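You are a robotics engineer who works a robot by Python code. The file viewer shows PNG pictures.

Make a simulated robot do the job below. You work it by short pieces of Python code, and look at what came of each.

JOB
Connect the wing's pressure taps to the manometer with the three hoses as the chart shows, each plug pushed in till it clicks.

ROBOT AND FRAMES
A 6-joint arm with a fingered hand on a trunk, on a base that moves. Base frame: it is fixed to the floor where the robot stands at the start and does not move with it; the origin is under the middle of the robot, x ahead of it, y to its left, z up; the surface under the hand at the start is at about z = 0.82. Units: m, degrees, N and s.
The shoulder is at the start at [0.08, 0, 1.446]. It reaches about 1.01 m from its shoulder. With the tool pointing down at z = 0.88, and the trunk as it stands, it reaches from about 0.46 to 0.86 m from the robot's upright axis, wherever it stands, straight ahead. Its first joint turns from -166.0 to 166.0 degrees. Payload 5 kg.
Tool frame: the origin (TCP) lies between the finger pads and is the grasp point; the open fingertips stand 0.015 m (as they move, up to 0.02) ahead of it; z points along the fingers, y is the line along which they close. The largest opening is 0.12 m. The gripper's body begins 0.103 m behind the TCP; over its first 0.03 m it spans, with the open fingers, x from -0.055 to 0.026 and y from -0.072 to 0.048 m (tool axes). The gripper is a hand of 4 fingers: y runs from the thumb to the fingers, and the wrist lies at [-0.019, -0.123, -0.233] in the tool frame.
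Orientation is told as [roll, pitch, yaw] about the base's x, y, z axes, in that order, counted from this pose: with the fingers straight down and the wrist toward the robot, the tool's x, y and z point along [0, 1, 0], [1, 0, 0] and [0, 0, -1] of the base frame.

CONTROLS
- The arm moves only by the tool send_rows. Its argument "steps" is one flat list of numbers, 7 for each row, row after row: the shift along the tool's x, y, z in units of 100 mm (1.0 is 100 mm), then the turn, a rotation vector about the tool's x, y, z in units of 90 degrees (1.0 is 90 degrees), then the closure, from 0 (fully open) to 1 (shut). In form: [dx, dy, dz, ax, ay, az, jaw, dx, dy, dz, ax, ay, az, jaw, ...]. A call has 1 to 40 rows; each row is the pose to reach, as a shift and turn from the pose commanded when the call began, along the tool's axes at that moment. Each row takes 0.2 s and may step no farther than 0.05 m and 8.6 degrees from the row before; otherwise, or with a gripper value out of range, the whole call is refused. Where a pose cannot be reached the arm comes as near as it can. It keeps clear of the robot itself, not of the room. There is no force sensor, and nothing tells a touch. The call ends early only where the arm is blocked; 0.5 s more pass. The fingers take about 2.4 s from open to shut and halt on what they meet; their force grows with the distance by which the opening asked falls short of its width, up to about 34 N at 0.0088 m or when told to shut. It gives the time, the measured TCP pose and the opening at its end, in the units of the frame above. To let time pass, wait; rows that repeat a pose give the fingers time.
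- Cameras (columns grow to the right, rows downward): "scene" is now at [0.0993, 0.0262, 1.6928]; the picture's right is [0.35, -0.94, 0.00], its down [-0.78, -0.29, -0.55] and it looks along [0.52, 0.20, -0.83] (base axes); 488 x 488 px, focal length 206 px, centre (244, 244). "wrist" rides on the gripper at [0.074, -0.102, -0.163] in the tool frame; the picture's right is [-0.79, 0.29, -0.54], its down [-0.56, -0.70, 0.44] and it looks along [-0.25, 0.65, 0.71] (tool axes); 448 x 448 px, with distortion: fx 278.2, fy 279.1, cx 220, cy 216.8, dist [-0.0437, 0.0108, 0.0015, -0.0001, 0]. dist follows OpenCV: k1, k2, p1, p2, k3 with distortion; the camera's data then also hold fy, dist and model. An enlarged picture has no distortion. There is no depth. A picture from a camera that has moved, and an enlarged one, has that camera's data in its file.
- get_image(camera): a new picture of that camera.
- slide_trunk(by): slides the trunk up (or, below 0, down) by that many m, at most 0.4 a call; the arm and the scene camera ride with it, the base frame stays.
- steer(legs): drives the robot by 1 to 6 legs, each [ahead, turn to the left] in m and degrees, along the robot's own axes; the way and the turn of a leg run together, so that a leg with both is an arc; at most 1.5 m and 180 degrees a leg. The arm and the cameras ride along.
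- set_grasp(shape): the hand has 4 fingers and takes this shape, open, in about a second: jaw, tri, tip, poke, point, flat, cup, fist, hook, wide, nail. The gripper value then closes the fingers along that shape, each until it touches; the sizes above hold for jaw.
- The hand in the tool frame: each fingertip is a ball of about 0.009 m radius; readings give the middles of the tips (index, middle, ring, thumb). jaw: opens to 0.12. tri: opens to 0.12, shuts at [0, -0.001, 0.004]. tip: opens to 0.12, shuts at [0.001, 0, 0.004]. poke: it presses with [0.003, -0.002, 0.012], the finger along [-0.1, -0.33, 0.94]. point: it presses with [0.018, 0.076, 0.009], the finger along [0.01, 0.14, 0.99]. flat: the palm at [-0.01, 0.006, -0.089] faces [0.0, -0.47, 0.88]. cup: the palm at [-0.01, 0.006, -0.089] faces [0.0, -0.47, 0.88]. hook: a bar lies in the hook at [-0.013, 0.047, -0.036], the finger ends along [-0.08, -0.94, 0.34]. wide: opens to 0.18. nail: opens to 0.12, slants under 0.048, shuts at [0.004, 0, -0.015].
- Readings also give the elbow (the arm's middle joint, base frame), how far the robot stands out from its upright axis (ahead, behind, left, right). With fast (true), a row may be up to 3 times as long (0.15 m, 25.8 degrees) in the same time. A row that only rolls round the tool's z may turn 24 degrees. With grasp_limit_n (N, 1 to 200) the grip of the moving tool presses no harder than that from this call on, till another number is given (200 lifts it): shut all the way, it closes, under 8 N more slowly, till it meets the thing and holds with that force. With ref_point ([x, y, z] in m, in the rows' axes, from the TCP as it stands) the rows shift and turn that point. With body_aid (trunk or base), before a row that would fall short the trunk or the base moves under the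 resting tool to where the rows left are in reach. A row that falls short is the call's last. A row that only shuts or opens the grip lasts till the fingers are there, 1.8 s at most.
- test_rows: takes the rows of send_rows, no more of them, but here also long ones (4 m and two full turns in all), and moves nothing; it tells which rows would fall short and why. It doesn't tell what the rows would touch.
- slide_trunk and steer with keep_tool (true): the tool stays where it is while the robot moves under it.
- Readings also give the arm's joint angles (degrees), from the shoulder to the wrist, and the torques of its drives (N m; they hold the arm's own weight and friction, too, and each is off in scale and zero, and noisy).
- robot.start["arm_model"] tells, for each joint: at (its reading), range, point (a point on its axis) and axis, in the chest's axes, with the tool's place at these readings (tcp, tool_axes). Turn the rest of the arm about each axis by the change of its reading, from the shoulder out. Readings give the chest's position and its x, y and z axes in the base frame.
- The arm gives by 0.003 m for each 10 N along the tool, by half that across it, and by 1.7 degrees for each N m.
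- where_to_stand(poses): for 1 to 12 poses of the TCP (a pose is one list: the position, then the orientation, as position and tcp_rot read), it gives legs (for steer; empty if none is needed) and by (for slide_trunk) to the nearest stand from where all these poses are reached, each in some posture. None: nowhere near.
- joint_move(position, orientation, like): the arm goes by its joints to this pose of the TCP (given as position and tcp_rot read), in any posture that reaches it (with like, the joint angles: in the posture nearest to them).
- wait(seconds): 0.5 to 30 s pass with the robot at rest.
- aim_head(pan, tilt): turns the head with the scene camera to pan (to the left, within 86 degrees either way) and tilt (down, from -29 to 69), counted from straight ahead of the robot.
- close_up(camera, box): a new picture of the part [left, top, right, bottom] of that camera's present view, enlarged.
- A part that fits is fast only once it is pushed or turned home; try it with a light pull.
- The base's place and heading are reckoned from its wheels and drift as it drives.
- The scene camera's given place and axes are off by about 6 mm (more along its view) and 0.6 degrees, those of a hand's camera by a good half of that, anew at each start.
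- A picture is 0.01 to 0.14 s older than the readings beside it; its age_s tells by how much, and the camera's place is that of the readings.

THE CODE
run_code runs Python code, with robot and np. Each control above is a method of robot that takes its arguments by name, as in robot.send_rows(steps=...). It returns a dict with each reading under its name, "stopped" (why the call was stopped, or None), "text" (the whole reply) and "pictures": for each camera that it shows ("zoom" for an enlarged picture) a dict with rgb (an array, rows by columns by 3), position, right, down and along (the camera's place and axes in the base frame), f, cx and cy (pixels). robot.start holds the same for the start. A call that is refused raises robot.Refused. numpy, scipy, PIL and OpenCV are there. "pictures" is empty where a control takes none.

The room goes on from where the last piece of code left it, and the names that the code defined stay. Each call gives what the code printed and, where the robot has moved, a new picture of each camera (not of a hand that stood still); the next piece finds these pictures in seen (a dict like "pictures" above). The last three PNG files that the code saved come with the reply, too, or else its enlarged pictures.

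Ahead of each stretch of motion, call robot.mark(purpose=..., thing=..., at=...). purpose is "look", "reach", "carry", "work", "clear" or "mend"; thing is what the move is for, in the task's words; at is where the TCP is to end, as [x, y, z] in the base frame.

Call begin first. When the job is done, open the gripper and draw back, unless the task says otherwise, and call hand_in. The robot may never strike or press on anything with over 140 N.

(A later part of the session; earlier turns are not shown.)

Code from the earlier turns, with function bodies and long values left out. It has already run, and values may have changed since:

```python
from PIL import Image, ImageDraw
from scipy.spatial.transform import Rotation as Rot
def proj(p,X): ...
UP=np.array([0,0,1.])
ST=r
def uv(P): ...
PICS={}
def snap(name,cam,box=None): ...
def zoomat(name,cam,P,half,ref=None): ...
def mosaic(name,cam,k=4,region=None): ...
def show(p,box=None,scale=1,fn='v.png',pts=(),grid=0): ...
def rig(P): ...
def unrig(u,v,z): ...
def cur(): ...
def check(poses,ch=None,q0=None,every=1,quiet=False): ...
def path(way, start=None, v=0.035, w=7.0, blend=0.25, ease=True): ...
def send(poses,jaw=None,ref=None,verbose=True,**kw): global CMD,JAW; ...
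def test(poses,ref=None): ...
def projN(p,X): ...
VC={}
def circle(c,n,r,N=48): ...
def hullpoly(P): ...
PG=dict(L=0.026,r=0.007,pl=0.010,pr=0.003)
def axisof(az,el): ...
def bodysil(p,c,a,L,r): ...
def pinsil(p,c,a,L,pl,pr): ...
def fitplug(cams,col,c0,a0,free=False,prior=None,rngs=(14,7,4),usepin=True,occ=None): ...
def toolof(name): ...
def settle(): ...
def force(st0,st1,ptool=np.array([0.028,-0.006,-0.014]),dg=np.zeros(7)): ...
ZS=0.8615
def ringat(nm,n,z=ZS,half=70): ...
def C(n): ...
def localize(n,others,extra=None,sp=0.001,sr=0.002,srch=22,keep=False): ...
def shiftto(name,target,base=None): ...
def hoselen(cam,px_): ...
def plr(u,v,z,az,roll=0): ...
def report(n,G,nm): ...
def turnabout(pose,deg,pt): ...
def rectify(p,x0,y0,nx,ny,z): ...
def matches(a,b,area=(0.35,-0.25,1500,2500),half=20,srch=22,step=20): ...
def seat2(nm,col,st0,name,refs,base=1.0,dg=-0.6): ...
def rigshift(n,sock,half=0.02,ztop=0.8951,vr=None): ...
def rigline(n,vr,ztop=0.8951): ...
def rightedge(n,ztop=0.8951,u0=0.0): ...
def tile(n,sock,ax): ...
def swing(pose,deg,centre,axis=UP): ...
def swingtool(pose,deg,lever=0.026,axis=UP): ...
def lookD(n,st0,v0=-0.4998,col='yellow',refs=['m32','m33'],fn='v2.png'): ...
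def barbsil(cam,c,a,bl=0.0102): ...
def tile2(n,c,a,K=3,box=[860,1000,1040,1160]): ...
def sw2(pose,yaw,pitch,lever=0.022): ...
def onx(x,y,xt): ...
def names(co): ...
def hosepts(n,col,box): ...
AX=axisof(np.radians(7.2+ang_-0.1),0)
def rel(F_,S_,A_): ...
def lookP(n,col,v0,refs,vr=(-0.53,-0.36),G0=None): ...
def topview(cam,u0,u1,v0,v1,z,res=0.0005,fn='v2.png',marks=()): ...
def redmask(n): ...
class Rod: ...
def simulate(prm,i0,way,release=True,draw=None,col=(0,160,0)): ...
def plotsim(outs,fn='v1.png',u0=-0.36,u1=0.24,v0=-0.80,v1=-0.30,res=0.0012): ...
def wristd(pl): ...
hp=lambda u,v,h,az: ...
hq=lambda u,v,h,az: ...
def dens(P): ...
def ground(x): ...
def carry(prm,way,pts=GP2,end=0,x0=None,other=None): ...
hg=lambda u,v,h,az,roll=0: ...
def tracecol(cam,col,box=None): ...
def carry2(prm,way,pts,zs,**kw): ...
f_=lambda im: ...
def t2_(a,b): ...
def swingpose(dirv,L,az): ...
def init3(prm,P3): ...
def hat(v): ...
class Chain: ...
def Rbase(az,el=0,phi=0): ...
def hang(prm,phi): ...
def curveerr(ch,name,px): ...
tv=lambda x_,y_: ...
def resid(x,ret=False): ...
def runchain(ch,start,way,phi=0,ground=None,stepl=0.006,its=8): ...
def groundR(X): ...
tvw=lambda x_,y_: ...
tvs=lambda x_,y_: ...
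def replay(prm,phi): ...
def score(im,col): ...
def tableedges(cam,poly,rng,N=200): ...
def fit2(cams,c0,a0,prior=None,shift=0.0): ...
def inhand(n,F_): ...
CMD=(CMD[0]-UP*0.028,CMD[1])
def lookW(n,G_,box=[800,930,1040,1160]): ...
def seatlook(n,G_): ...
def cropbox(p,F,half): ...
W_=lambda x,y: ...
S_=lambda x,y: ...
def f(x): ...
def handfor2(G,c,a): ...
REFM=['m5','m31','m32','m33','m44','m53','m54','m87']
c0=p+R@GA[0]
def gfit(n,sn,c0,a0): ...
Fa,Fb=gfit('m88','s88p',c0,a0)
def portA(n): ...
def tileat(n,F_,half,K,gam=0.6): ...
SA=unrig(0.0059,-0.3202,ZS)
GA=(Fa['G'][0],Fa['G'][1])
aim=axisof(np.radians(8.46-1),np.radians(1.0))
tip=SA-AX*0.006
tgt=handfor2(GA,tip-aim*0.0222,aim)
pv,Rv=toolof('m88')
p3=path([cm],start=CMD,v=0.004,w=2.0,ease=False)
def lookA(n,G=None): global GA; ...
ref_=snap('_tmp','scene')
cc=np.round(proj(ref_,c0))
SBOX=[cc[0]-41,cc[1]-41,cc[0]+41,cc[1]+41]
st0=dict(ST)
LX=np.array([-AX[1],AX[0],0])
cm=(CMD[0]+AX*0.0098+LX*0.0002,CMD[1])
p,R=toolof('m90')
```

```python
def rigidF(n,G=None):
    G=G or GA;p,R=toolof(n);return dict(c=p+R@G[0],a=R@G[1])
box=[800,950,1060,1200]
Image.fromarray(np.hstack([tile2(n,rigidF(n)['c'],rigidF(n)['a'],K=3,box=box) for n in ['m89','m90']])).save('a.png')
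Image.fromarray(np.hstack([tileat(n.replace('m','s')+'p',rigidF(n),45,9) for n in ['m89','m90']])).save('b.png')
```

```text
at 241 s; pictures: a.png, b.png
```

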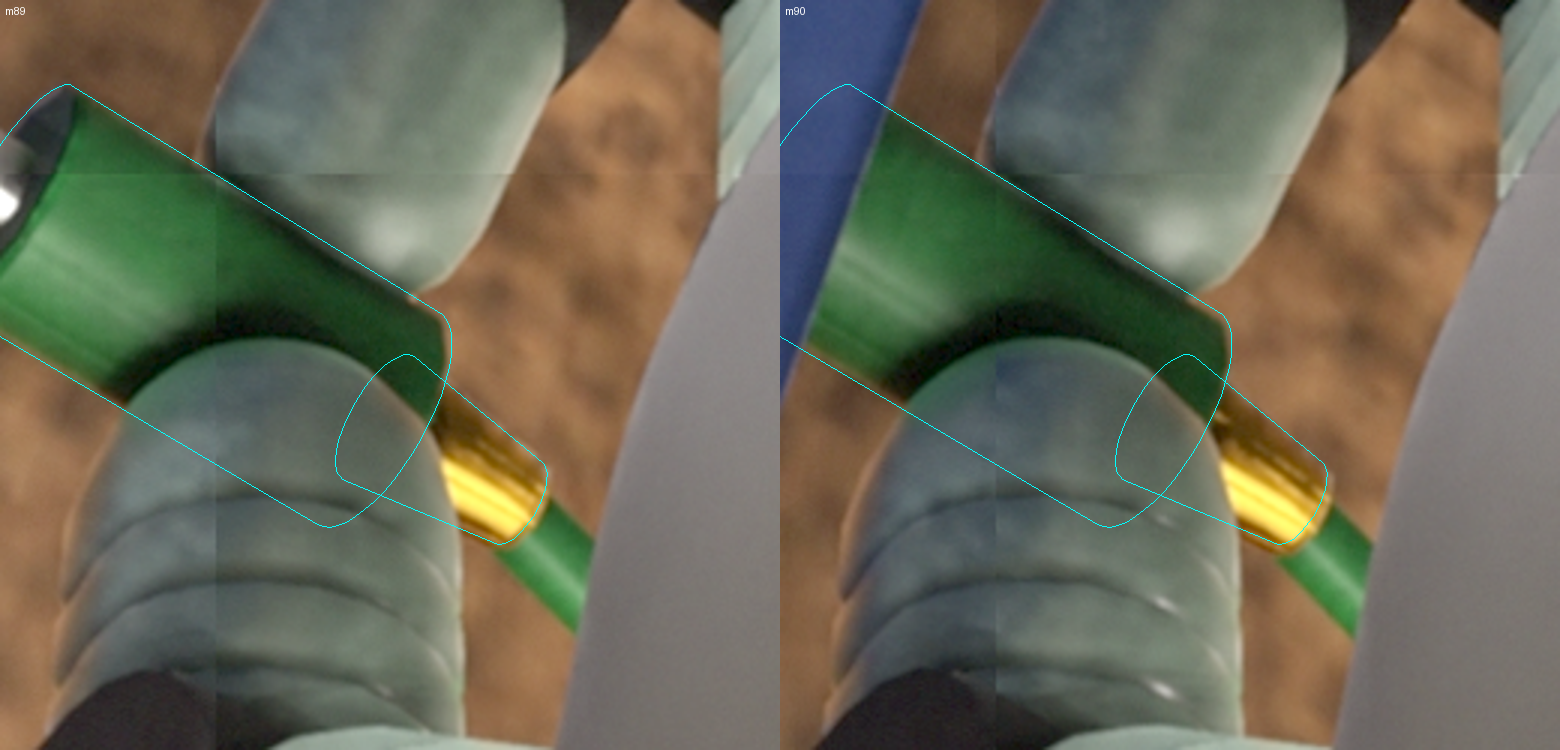

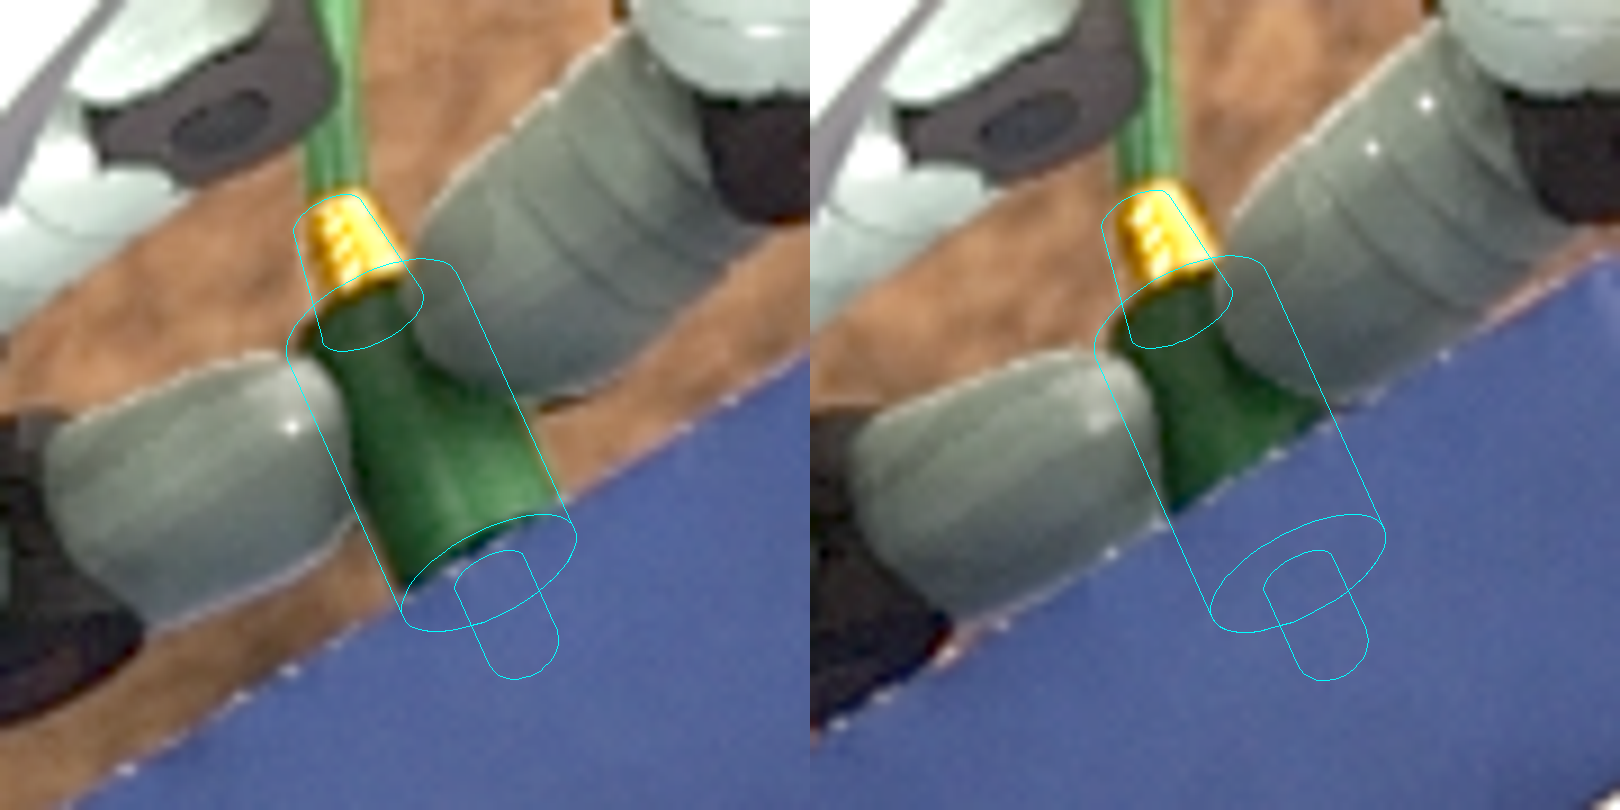

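```python
def lookR(n):
    settle();mosaic(n,'wrist',4,[60,0,330,448]);localize(n,REFM+['m88'])
    sn=n.replace('m','s')+'p';snap(sn,'scene',SBOX);VC[sn]=VC['s88p'].copy();localize(sn,REFM+['m88'],sp=0.006,sr=0.01,keep=True)
    S_,k_=portA(n);rel(rigidF(n),SA,AX);force(st0,PICS[n]['st'],dg=np.array([0,-0.4,0,0,0,0,0]));print('tool rig',(rig(toolof(n)[0])*1000).round(1));return S_
cm=(CMD[0]+AX*0.0125,CMD[1])
send(path([cm],start=CMD,v=0.003,ease=False),ref=CMD,grasp_limit_n=33)
S91=lookR('m91')
Image.fromarray(np.hstack([tile2(n,rigidF(n)['c'],rigidF(n)['a'],K=3,box=box) for n in ['m90','m91']])).save('a.png')
Image.fromarray(np.hstack([tileat(n.replace('m','s')+'p',rigidF(n),45,9) for n in ['m90','m91']])).save('b.png')
```

```text
t 242.6 stopped None pos [0.7495 0.2623 0.8494] rot [1.8, 0.2, -83.9] err mm [-6.7 -0.   2.8] deg [-0.27 -0.32 -0.01] gap 0.0046 chest z 1.469
  q [-23.8, 19.6, 0.0, 74.3, 36.9, -95.3, -88.0] tau [-0.44, 12.87, 0.23, 4.84, 0.98, -2.4, 0.27] tips [0.005, 0.0107, -0.0132] [0.0034, -0.0146, -0.0169] {"joints allow a turn about the tool's z of": [200.0, -90.0]}
m91 400 corr mm [ 0.28  0.14 -1.44] deg [ 0.057 -0.069  0.063] rms 0.6
s91p 356 corr mm [-1.56  1.26 -1.9 ] deg [-0.463  0.422 -0.103] rms 0.5
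port [   6.38 -319.99  861.5 ] ang 1.28 right edge -534.08
tip rel port (along,left,up) mm [11.4  0.1  1.4] az/el [-1.   0.9]
force on hand u,v,z [-9.7 -1.9  3.4] resid [ 0.25 -1.76  1.27 -0.1   0.16  0.18]
tool rig [ -15.4 -321.7  848.2]
at 243 s; pictures: scene, wrist, a.png, b.png
```

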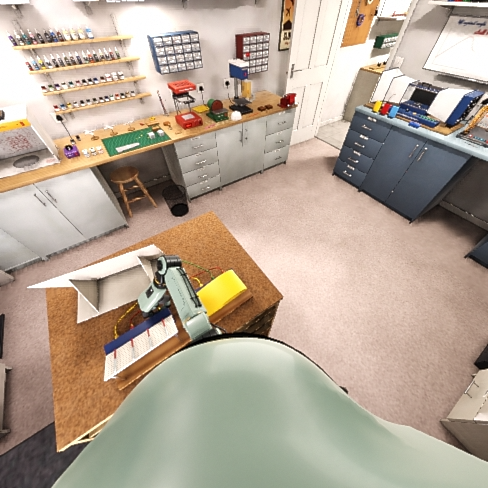

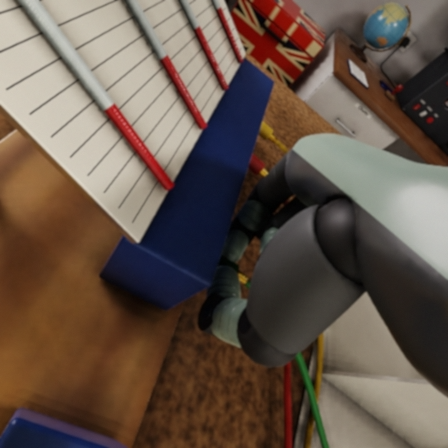

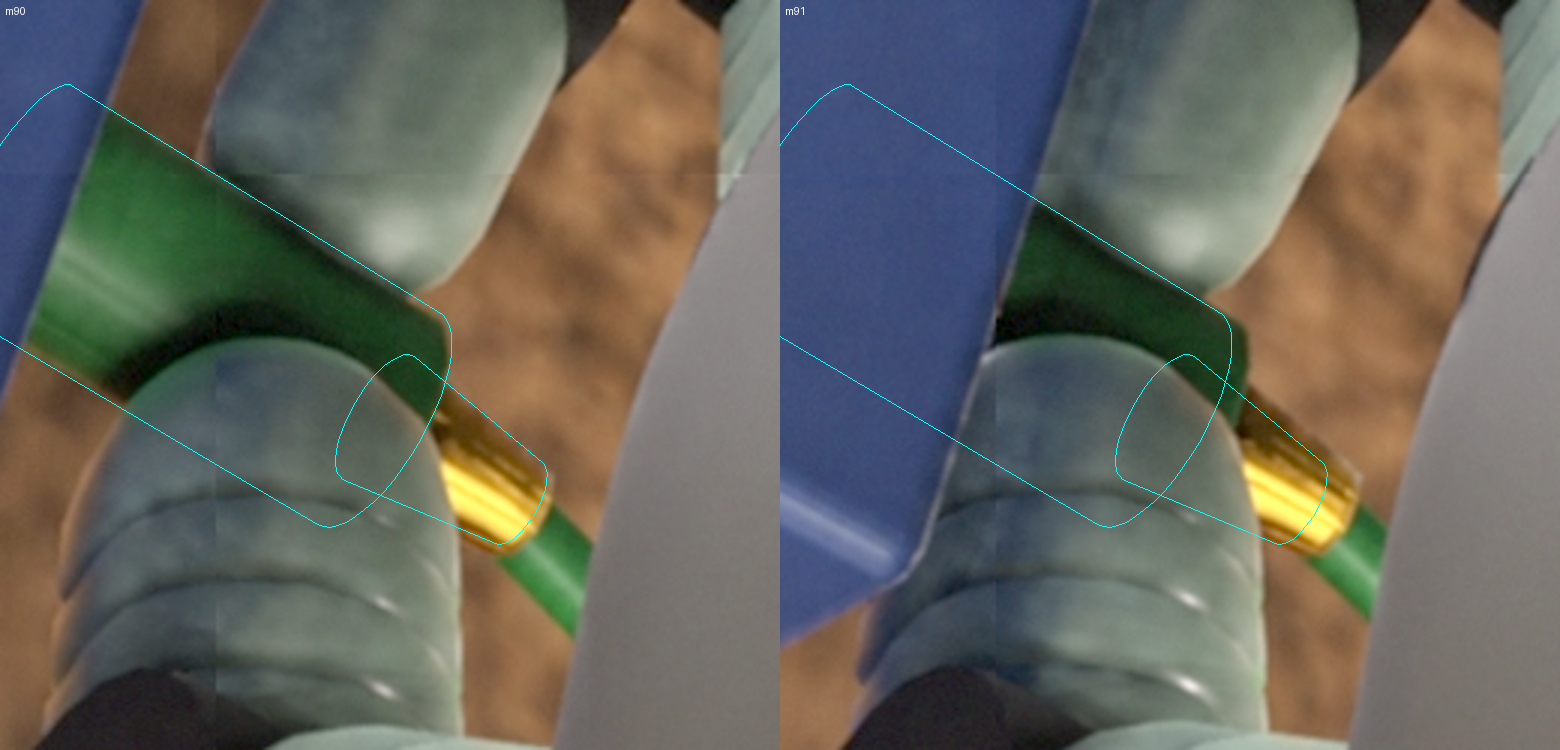

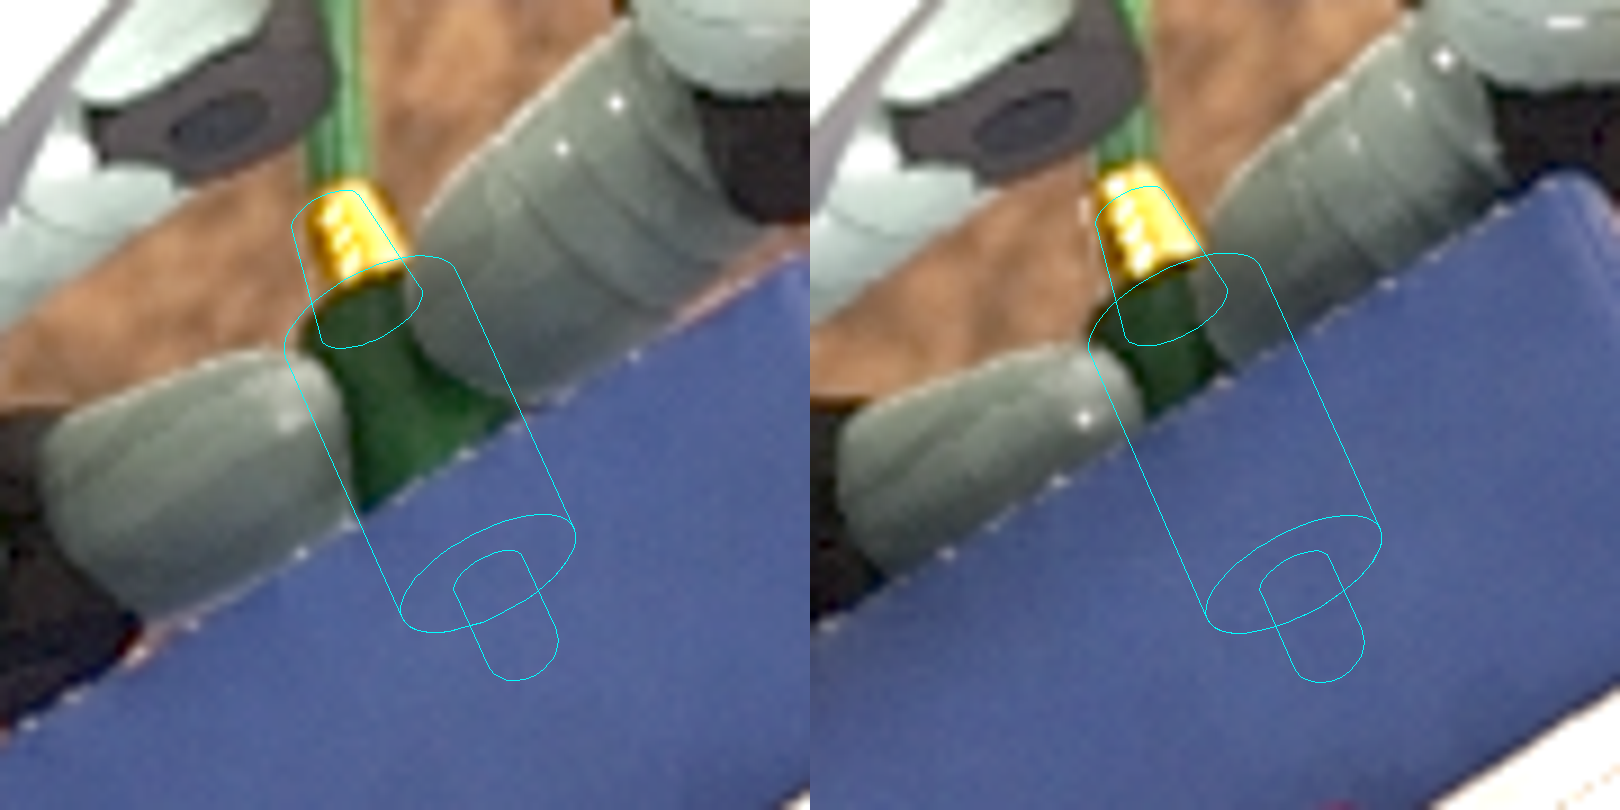

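```python
cm=(CMD[0]+AX*0.0022,CMD[1])
send(path([cm],start=CMD,v=0.0015,ease=False),ref=CMD)
S92=lookR('m92')
Image.fromarray(np.hstack([tile2(n,rigidF(n)['c'],rigidF(n)['a'],K=3,box=box) for n in ['m91','m92']])).save('a.png')
def seatF(S_): return dict(c=S_-AX*(0.0222-0.0093),a=AX)
Image.fromarray(np.hstack([tile2(n,seatF(S_)['c'],AX,K=3,box=box) for n,S_ in [('m91',S91),('m92',S92)]])).save('b.png')
```

```text
t 243.2 stopped None pos [0.7498 0.2613 0.8493] rot [1.8, 0.3, -83.9] err mm [-8.5 -1.3  2.7] deg [-0.17 -0.31 -0.01] gap 0.0047 chest z 1.4696
  q [-23.9, 19.4, 0.0, 74.7, 36.9, -95.3, -87.9] tau [-1.17, 11.03, 0.2, 4.5, 1.27, -3.04, 0.54] tips [0.005, 0.0107, -0.0132] [0.0034, -0.0146, -0.0169] {"joints allow a turn about the tool's z of": [200.0, -90.0]}
m92 400 corr mm [ 0.73 -0.91 -0.74] deg [-0.028  0.004 -0.019] rms 0.6
s92p 356 corr mm [-1.82  1.57 -1.96] deg [-0.477  0.415 -0.093] rms 0.52
port [   6.42 -319.93  861.5 ] ang 1.27 right edge -534.03
tip rel port (along,left,up) mm [12.  -0.4  1.2] az/el [-1.   0.9]
force on hand u,v,z [-12.6  -0.6   2.8] resid [ 0.38 -2.08  1.45 -0.14  0.21  0.28]
tool rig [ -14.9 -322.2  848. ]
at 243 s; pictures: scene, wrist, a.png, b.png
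```

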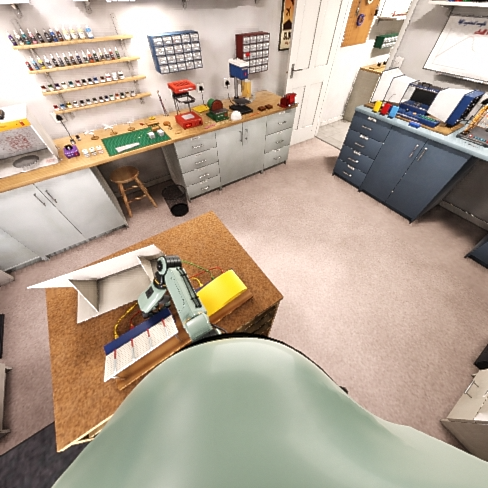

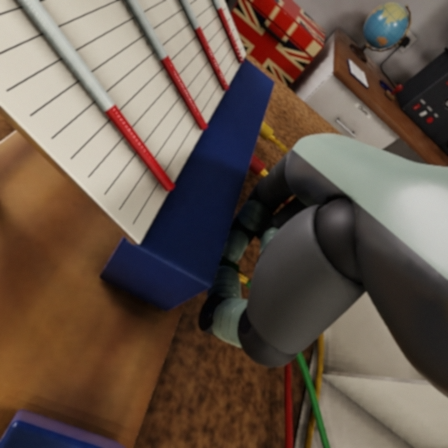

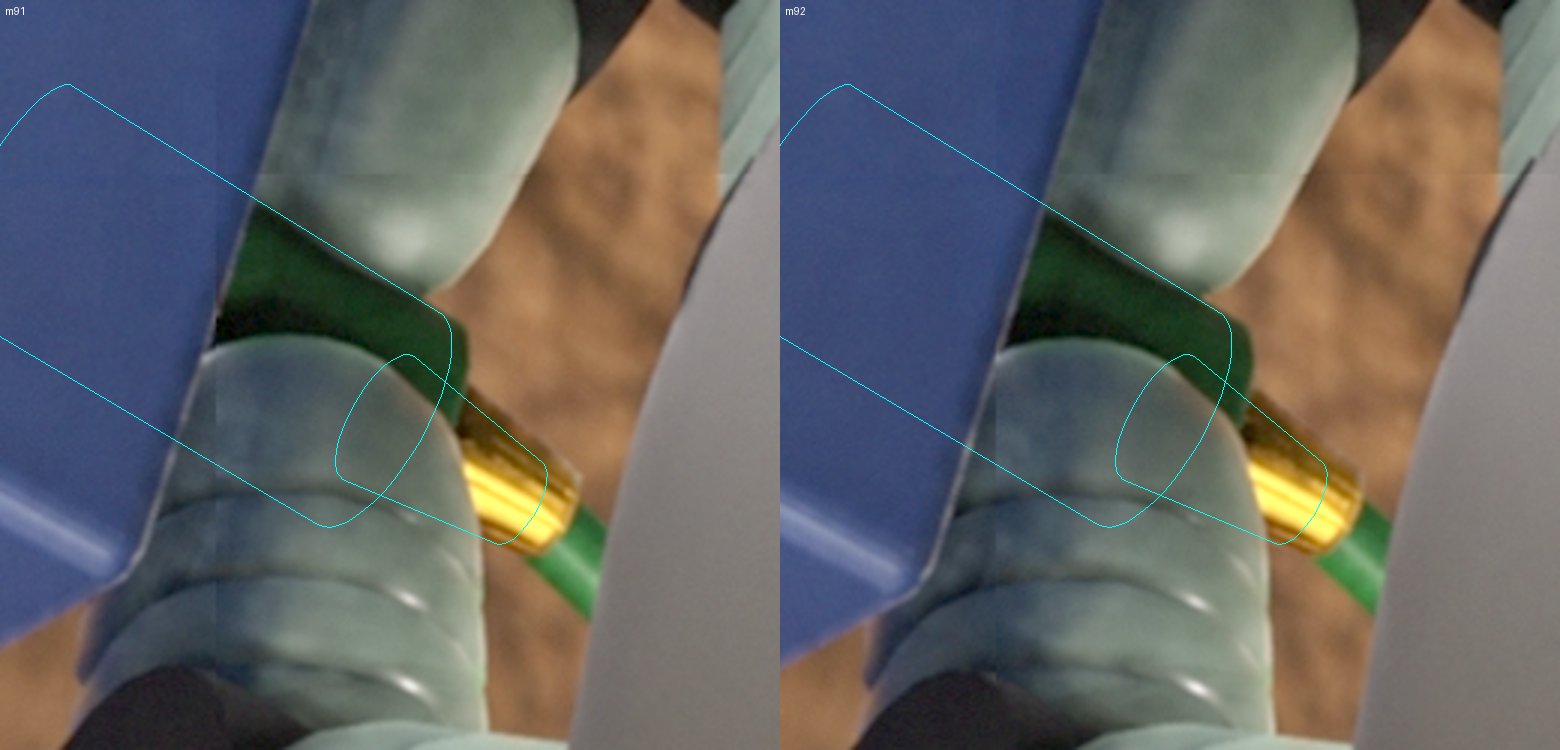

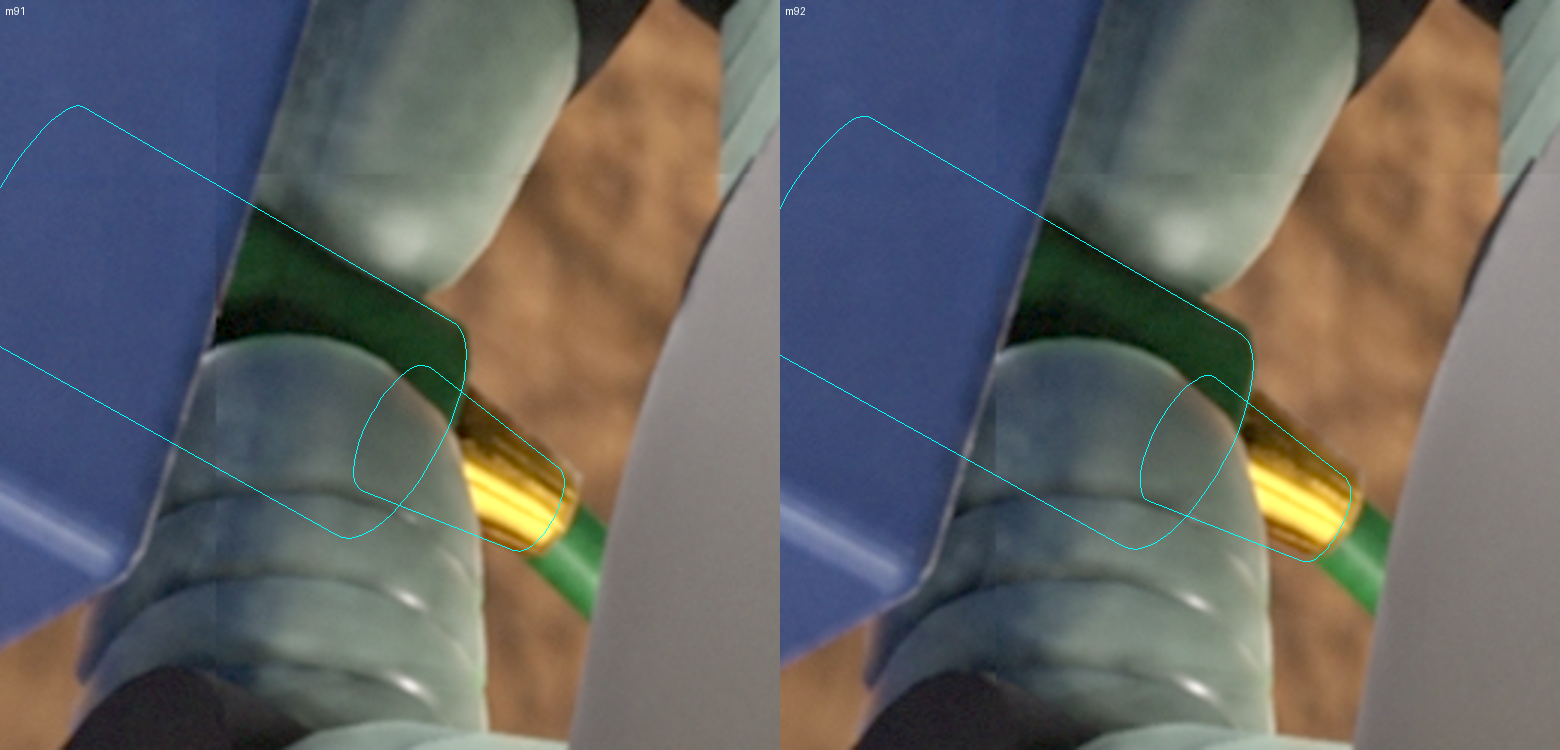

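```python
robot.mark(purpose='work',thing='light pull on the green plug in port A',at=[float(x) for x in CMD[0]-AX*0.0155])
cm=(CMD[0]-AX*0.0155,CMD[1])
send(path([cm],start=CMD,v=0.004,ease=False),ref=CMD,grasp_limit_n=24)
S93=lookR('m93')
Image.fromarray(np.hstack([tile2(n,seatF(S_)['c'],AX,K=3,box=box) for n,S_ in [('m92',S92),('m93',S93)]])).save('b.png')
```

```text
t 244.4 stopped None pos [0.7465 0.2628 0.8477] rot [2.0, 0.2, -83.5] err mm [3.5 2.4 1.1] deg [-0.25 -0.52  0.39] gap 0.0055 chest z 1.4688
  q [-23.9, 20.8, 0.0, 71.8, 36.8, -94.8, -88.7] tau [0.12, 25.82, 0.61, 9.35, 1.82, 1.84, -0.47] tips [0.0053, 0.0104, -0.015] [0.0048, -0.0146, -0.0167] {"joints allow a turn about the tool's z of": [240.0, -90.0]}
m93 400 corr mm [ 0.27  0.01 -0.54] deg [0.031 0.017 0.005] rms 0.73
s93p 348 corr mm [-2.58  1.73 -1.55] deg [-0.48   0.37  -0.081] rms 0.49
port [   6.27 -320.04  861.5 ] ang 1.29 right edge -534.13
tip rel port (along,left,up) mm [ 8.2  0.5 -0.6] az/el [-0.7  1.2]
force on hand u,v,z [ 8.4 -0.1  0.7] resid [-0.05 -0.91  0.75 -0.    0.03 -0.04]
tool rig [ -18.6 -321.6  846. ]
at 245 s; pictures: scene, wrist, b.png
```

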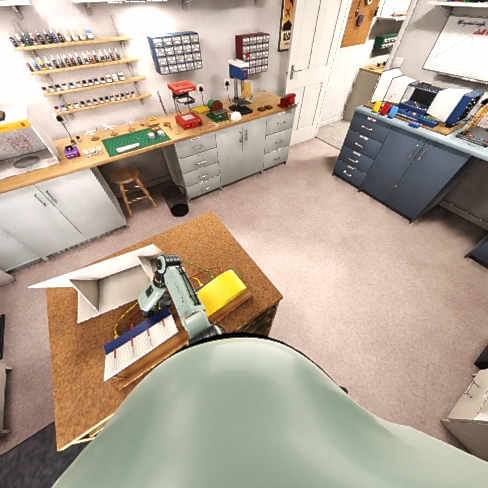

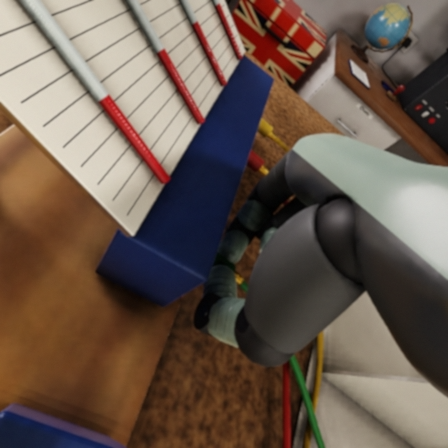

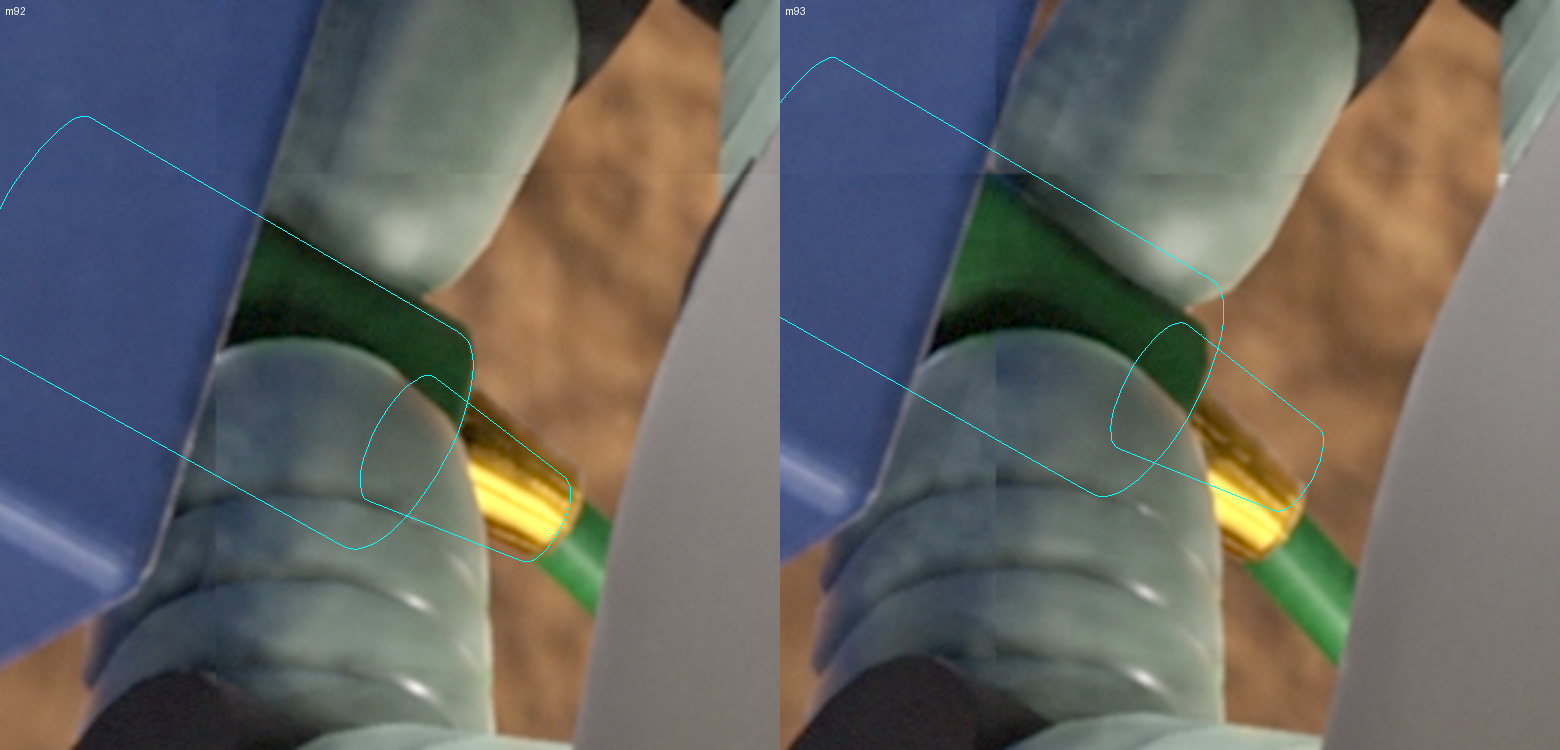

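```python
p0_=CMD[0]+AX*0.0052;R_=CMD[1]
up=(p0_+UP*0.07-AX*0.012,R_)
robot.mark(purpose='clear',thing='let go of the green plug in port A',at=[float(x) for x in up[0]])
poses=[(CMD[0]+AX*0.003,R_),(p0_,R_),(p0_,R_),(p0_,R_)]
jaws=[1.0,1.0,1.0,0.84]
rise=path([(p0_+UP*0.025-AX*0.002,R_),up],start=(p0_,R_),v=0.018)
poses+=rise;jaws+=[0.84]*len(rise)
print(test(poses,CMD));check(poses,every=2)
send(poses,jaws,ref=CMD)
settle();mosaic('m94','wrist',4,[0,0,448,448]);localize('m94',REFM+['m88'])
S94,k94=portA('m94')
show(PICS['m94'],scale=0.55,fn='c.png')
Fs=seatF(S94)
Image.fromarray(tileat('m94',Fs,130,3)).save('a.png')
```

```text
every row is in reach
{'err': np.float64(0.0), 'arm_rig': np.float64(0.13), 'arm_chart': np.float64(0.122), 'cam_chart': np.float64(0.206), 'cam_rig': np.float64(0.078), 'hand_chart': np.float64(0.078)} q end [ -24.   22.    0.   81.   38. -103.  -82.] elbow 73.0 81.0 J5 103.0 J6 88.0
t 247.7 stopped None pos [0.7333 0.2616 0.9169] rot [1.7, 0.3, -83.8] err mm [-3.   2.2  0.3] deg [-0.18 -0.21  0.09] gap 0.021 chest z 1.4696
  q [-23.9, 22.6, 0.0, 80.8, 37.8, -103.1, -82.1] tau [-0.66, 21.83, 0.54, 7.15, 1.77, -0.18, 0.09] tips [0.0042, 0.0197, -0.0156] [0.0027, -0.02, -0.0167] {"joints allow a turn about the tool's z of": [170.0, -30.0]}
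m94 400 corr mm [-0.8  -1.08 -0.64] deg [ 0.044  0.082 -0.016] rms 0.51
port [   6.07 -320.04  861.5 ] ang 1.31 right edge -534.14
at 248 s; pictures: scene, wrist, c.png, a.png
```

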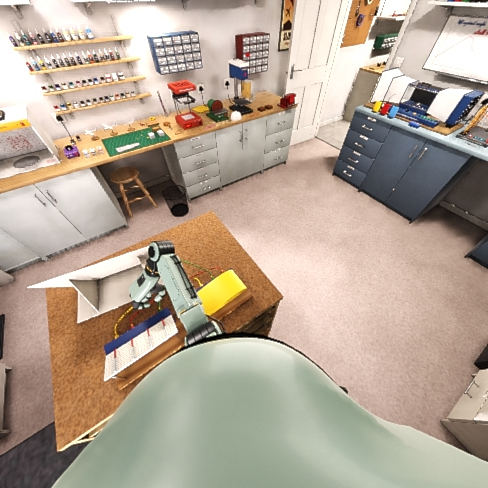

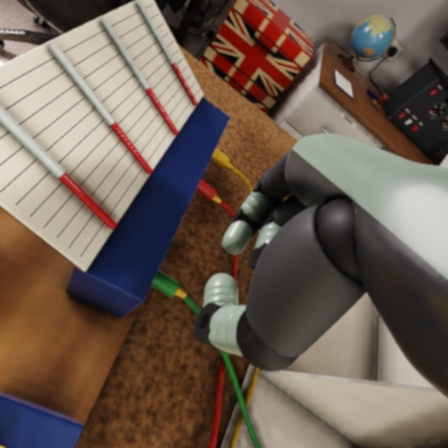

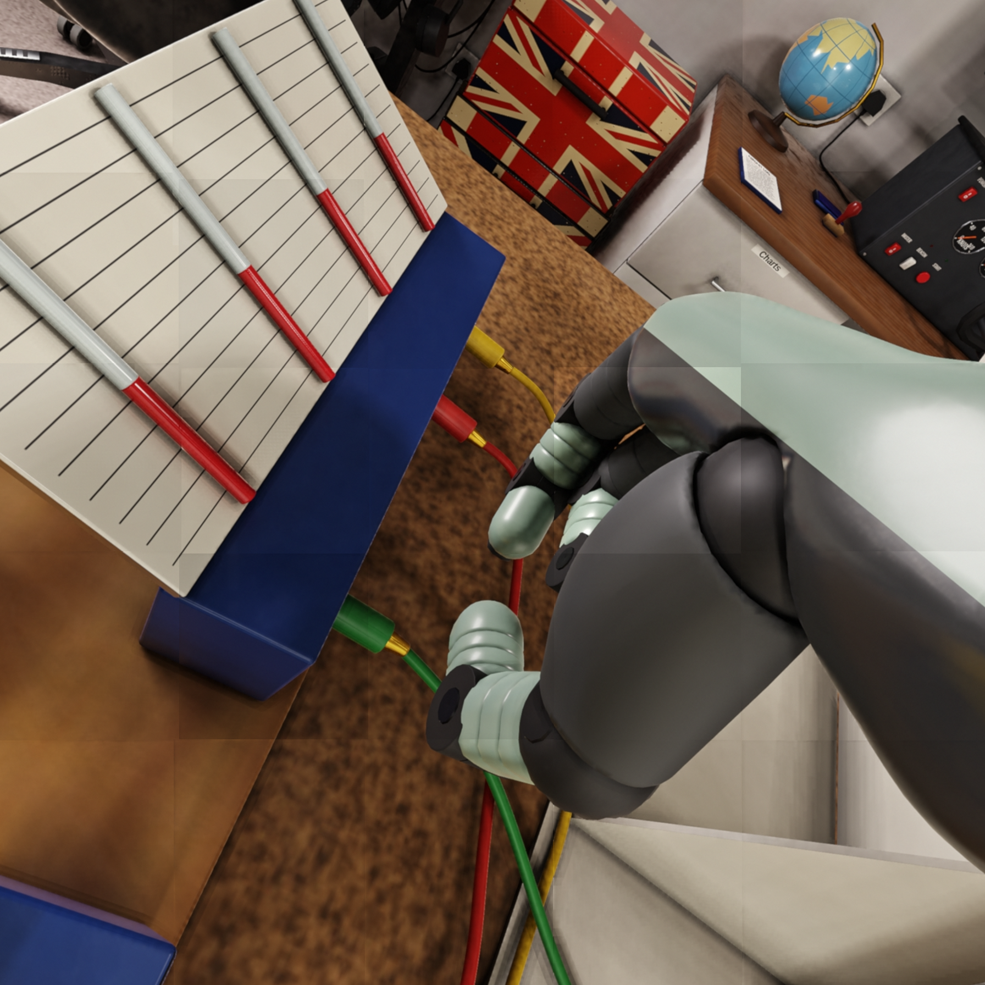

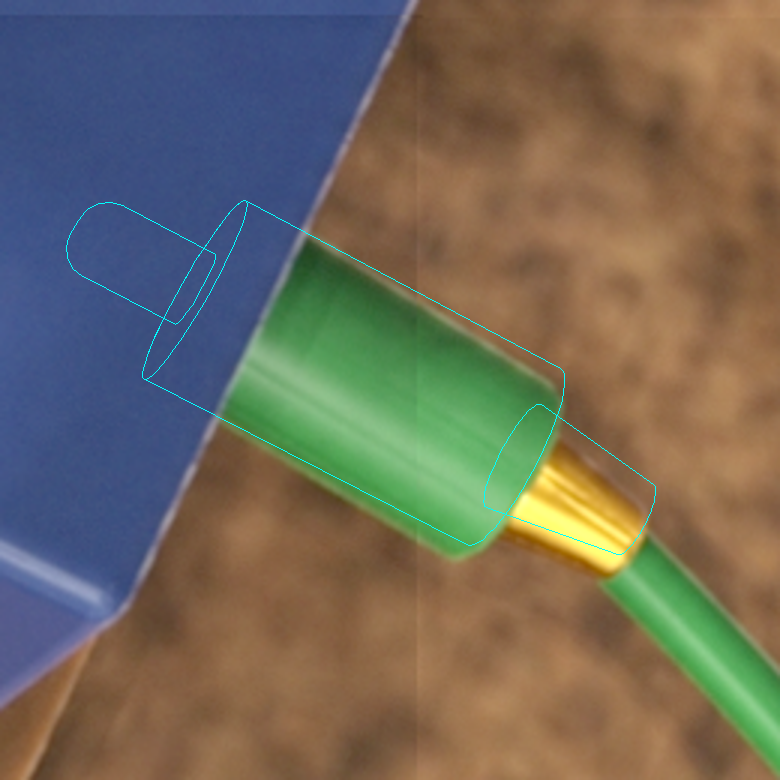

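```python
sw=zoomat('s95w','scene',unrig(-0.05,-0.08,0.86),41);VC['s95w']=VC['s82z'].copy()
localize('s95w',['m5','m45','m70','m31','m32','m87'],sp=0.006,sr=0.01,keep=True)
cam=C('s95w');I=Image.fromarray(cam['rgb']).resize((1464,1464),Image.BICUBIC);d=ImageDraw.Draw(I)
for nm,v in [('NOSE',0),('TOP',-0.060),('UNDER',-0.120)]:
    S_=unrig(0.0005+(-0.060-v)*0.023,v,ZS);F_=seatF(S_)
    for poly in [bodysil(cam,F_['c'],AX,PG['L'],0.0068),barbsil(cam,F_['c'],AX)]:
        d.line([tuple(q) for q in (np.vstack([poly,poly[:1]])+.5)*3-.5],fill=(0,255,255))
I.crop((200,200,1464,1264)).save('a.png')
s=zoomat('s95a','scene',unrig(-0.08,-0.25,0.86),95);Image.fromarray(s['rgb']).resize((976,976),Image.BICUBIC).save('b.png')
cam=C('m94');out=[]
for v in (-0.44,-0.50):
    S_=unrig(np.polyval(k94,v)-0.0011,v,ZS);out.append(tileat('m94',seatF(S_),90,4))
Image.fromarray(np.hstack(out)).save('c.png')
```

```text
s95w 400 corr mm [-3.43  0.44  0.56] deg [-0.413  0.27  -0.099] rms 0.21
at 248 s; pictures: a.png, b.png, c.png
```

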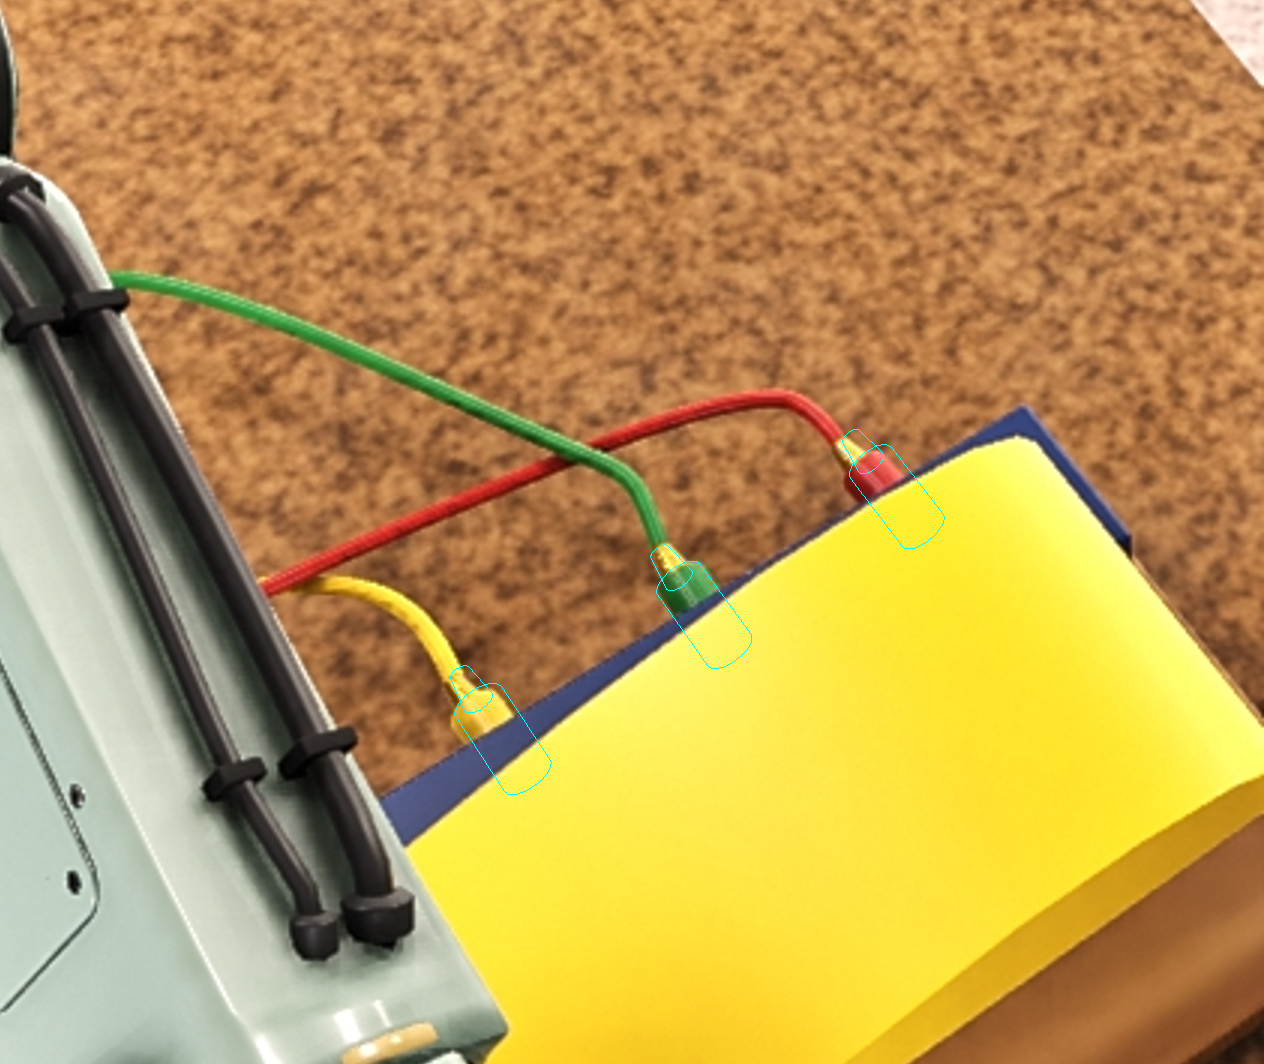

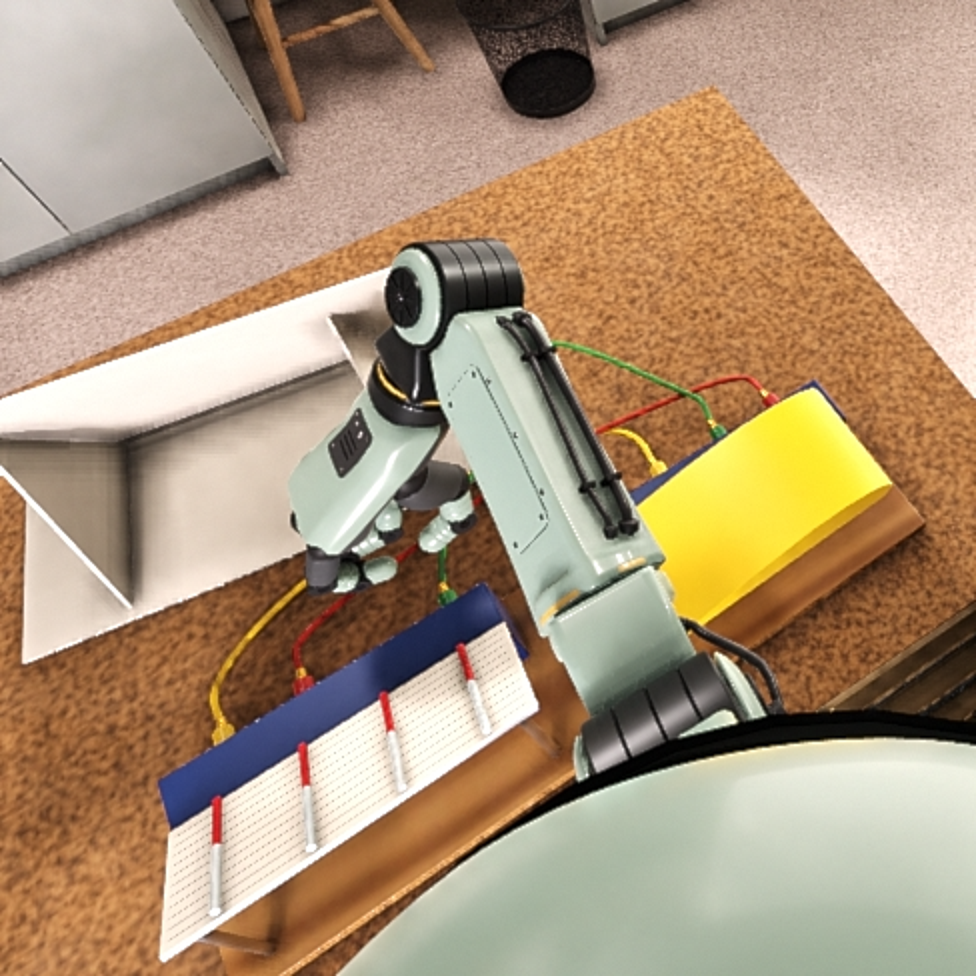

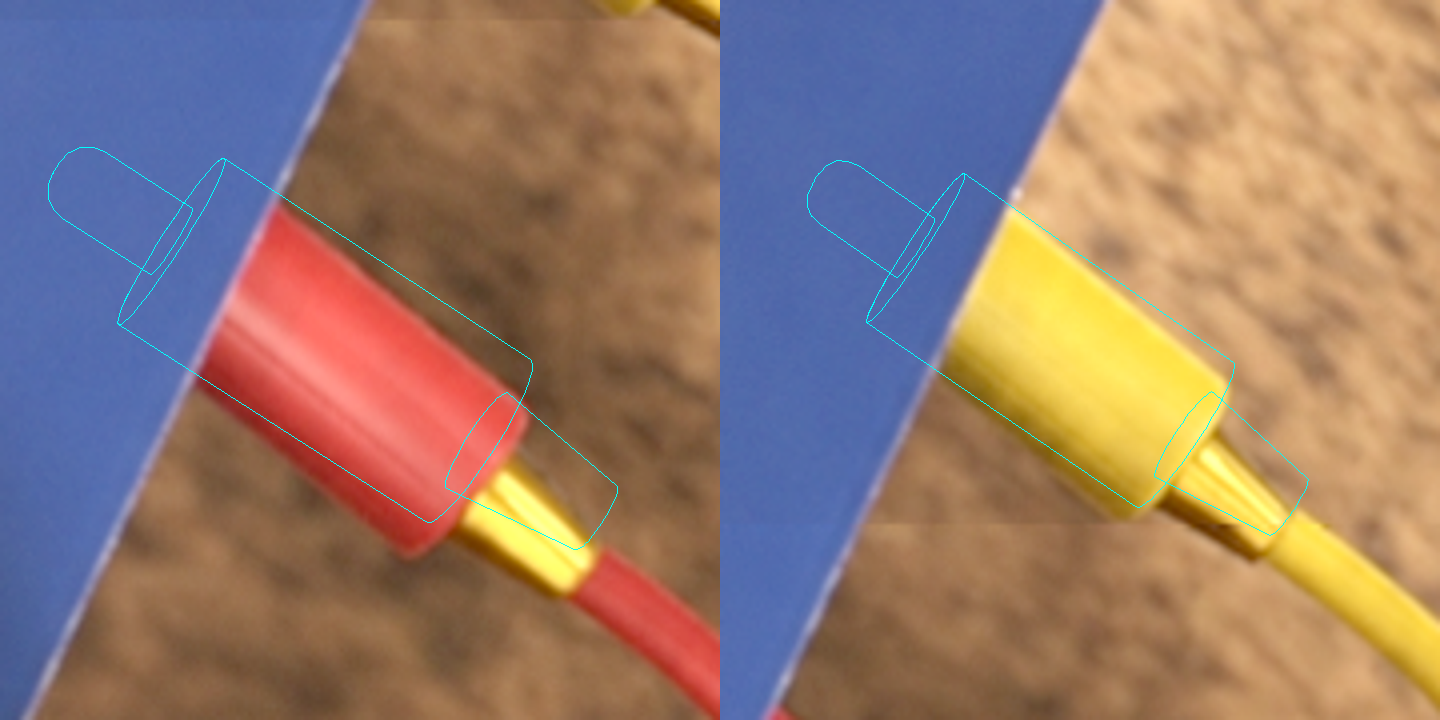

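```python
print([k for k in PICS if k.startswith('m')])
def fitseat(n,col,S_):
    cam=C(n)
    # fit swing and depth of a plug whose pin is on the port's axis
    F0=seatF(S_)
    def pr(c,a):
        f_=c+a*PG['L']/2-S_;return np.array([f_@LX/0.0004,f_[2]/0.0004])
    k=rigline(n,np.linspace(-0.52,-0.30,70))
    vs=np.array([-0.56,-0.28]);edge=projN(cam,np.array([unrig(np.polyval(k,vs[0])-0.0005,vs[0],0.8951),unrig(np.polyval(k,vs[1])-0.0005,vs[1],0.8951),unrig(0.04,vs[1],0.8951),unrig(0.04,vs[0],0.8951)]))[0]
    F_=fitplug([cam],col,F0['c'],F0['a'],prior=pr,usepin=False,occ=[[hullpoly(edge)]])
    f_=F_['c']+F_['a']*PG['L']/2-S_
    print(n,col,'face rel port mm',(np.array([f_@AX,f_@LX,f_[2]])*1000).round(1),'az/el',np.degrees([np.arctan2(F_['a']@LX,F_['a']@AX),np.arcsin(F_['a'][2])]).round(1),F_['n'],round(F_['med'],2));return F_
out=[]
for n in ['m59','m87','m88','m94']:
    if n not in PICS: continue
    try:
        k=rigline(n,np.linspace(-0.52,-0.30,70))
        for col,v in [('red',-0.44),('yellow',-0.50)]+([('green',-0.32)] if n=='m94' else []):
            S_=unrig(np.polyval(k,v)-0.0011,v-0.0001,ZS);F_=fitseat(n,col,S_)
            if col=='red': out.append(tileat(n,F_,80,3))
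    except Exception as e: print(n,'fail',e)
Image.fromarray(np.hstack(out)).save('a.png')
```

```text
['m4', 'm5', 'm6', 'm7', 'm8', 'm9', 'm10', 'm11', 'm12', 'm13', 'm14', 'm15', 'm16', 'm17', 'm18', 'm19', 'm20', 'm21', 'm22', 'm23', 'm24', 'm25', 'm26', 'm27', 'm28', 'm29', 'm30', 'm31', 'm32', 'm33', 'm34', 'm35', 'm36', 'm37', 'm38', 'm39', 'm40', 'm41', 'm42', 'm43', 'm44', 'm45', 'm46', 'm47', 'm48', 'm49', 'm50', 'm51', 'm52', 'm53', 'm54', 'm55', 'm56', 'm57', 'm58', 'm60', 'm61', 'm62', 'm63', 'm64', 'm65', 'm66', 'm67', 'm68', 'm70', 'm71', 'm72', 'm73', 'm74', 'm75', 'm76', 'm77', 'm78', 'm79', 'm80', 'm81', 'm82', 'm82f', 'm83', 'm84', 'm85', 'm87', 'm88', 'm89', 'm90', 'm91', 'm92', 'm93', 'm94']
m87 red face rel port mm [-0.9  0.  -0. ] az/el [-0.3  7. ] [(100, 0)] 0.42
m87 yellow face rel port mm [-2.   0.  -0.1] az/el [13.8 13.5] [(90, 0)] 0.43
m88 red face rel port mm [-1.3 -0.  -0. ] az/el [2.7 9.2] [(82, 0)] 0.27
m88 yellow face rel port mm [-1.2  0.  -0. ] az/el [7.4 8. ] [(73, 0)] 0.24
m94 red face rel port mm [-1.2 -0.   0. ] az/el [-5.6  2.7] [(113, 0)] 0.17
m94 yellow face rel port mm [-3.   0.1 -0.1] az/el [17.8 18.2] [(99, 0)] 0.23
m94 green face rel port mm [-0.6 -0.1  0. ] az/el [-2.   3.9] [(110, 0)] 0.25
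at 248 s; pictures: a.png
```

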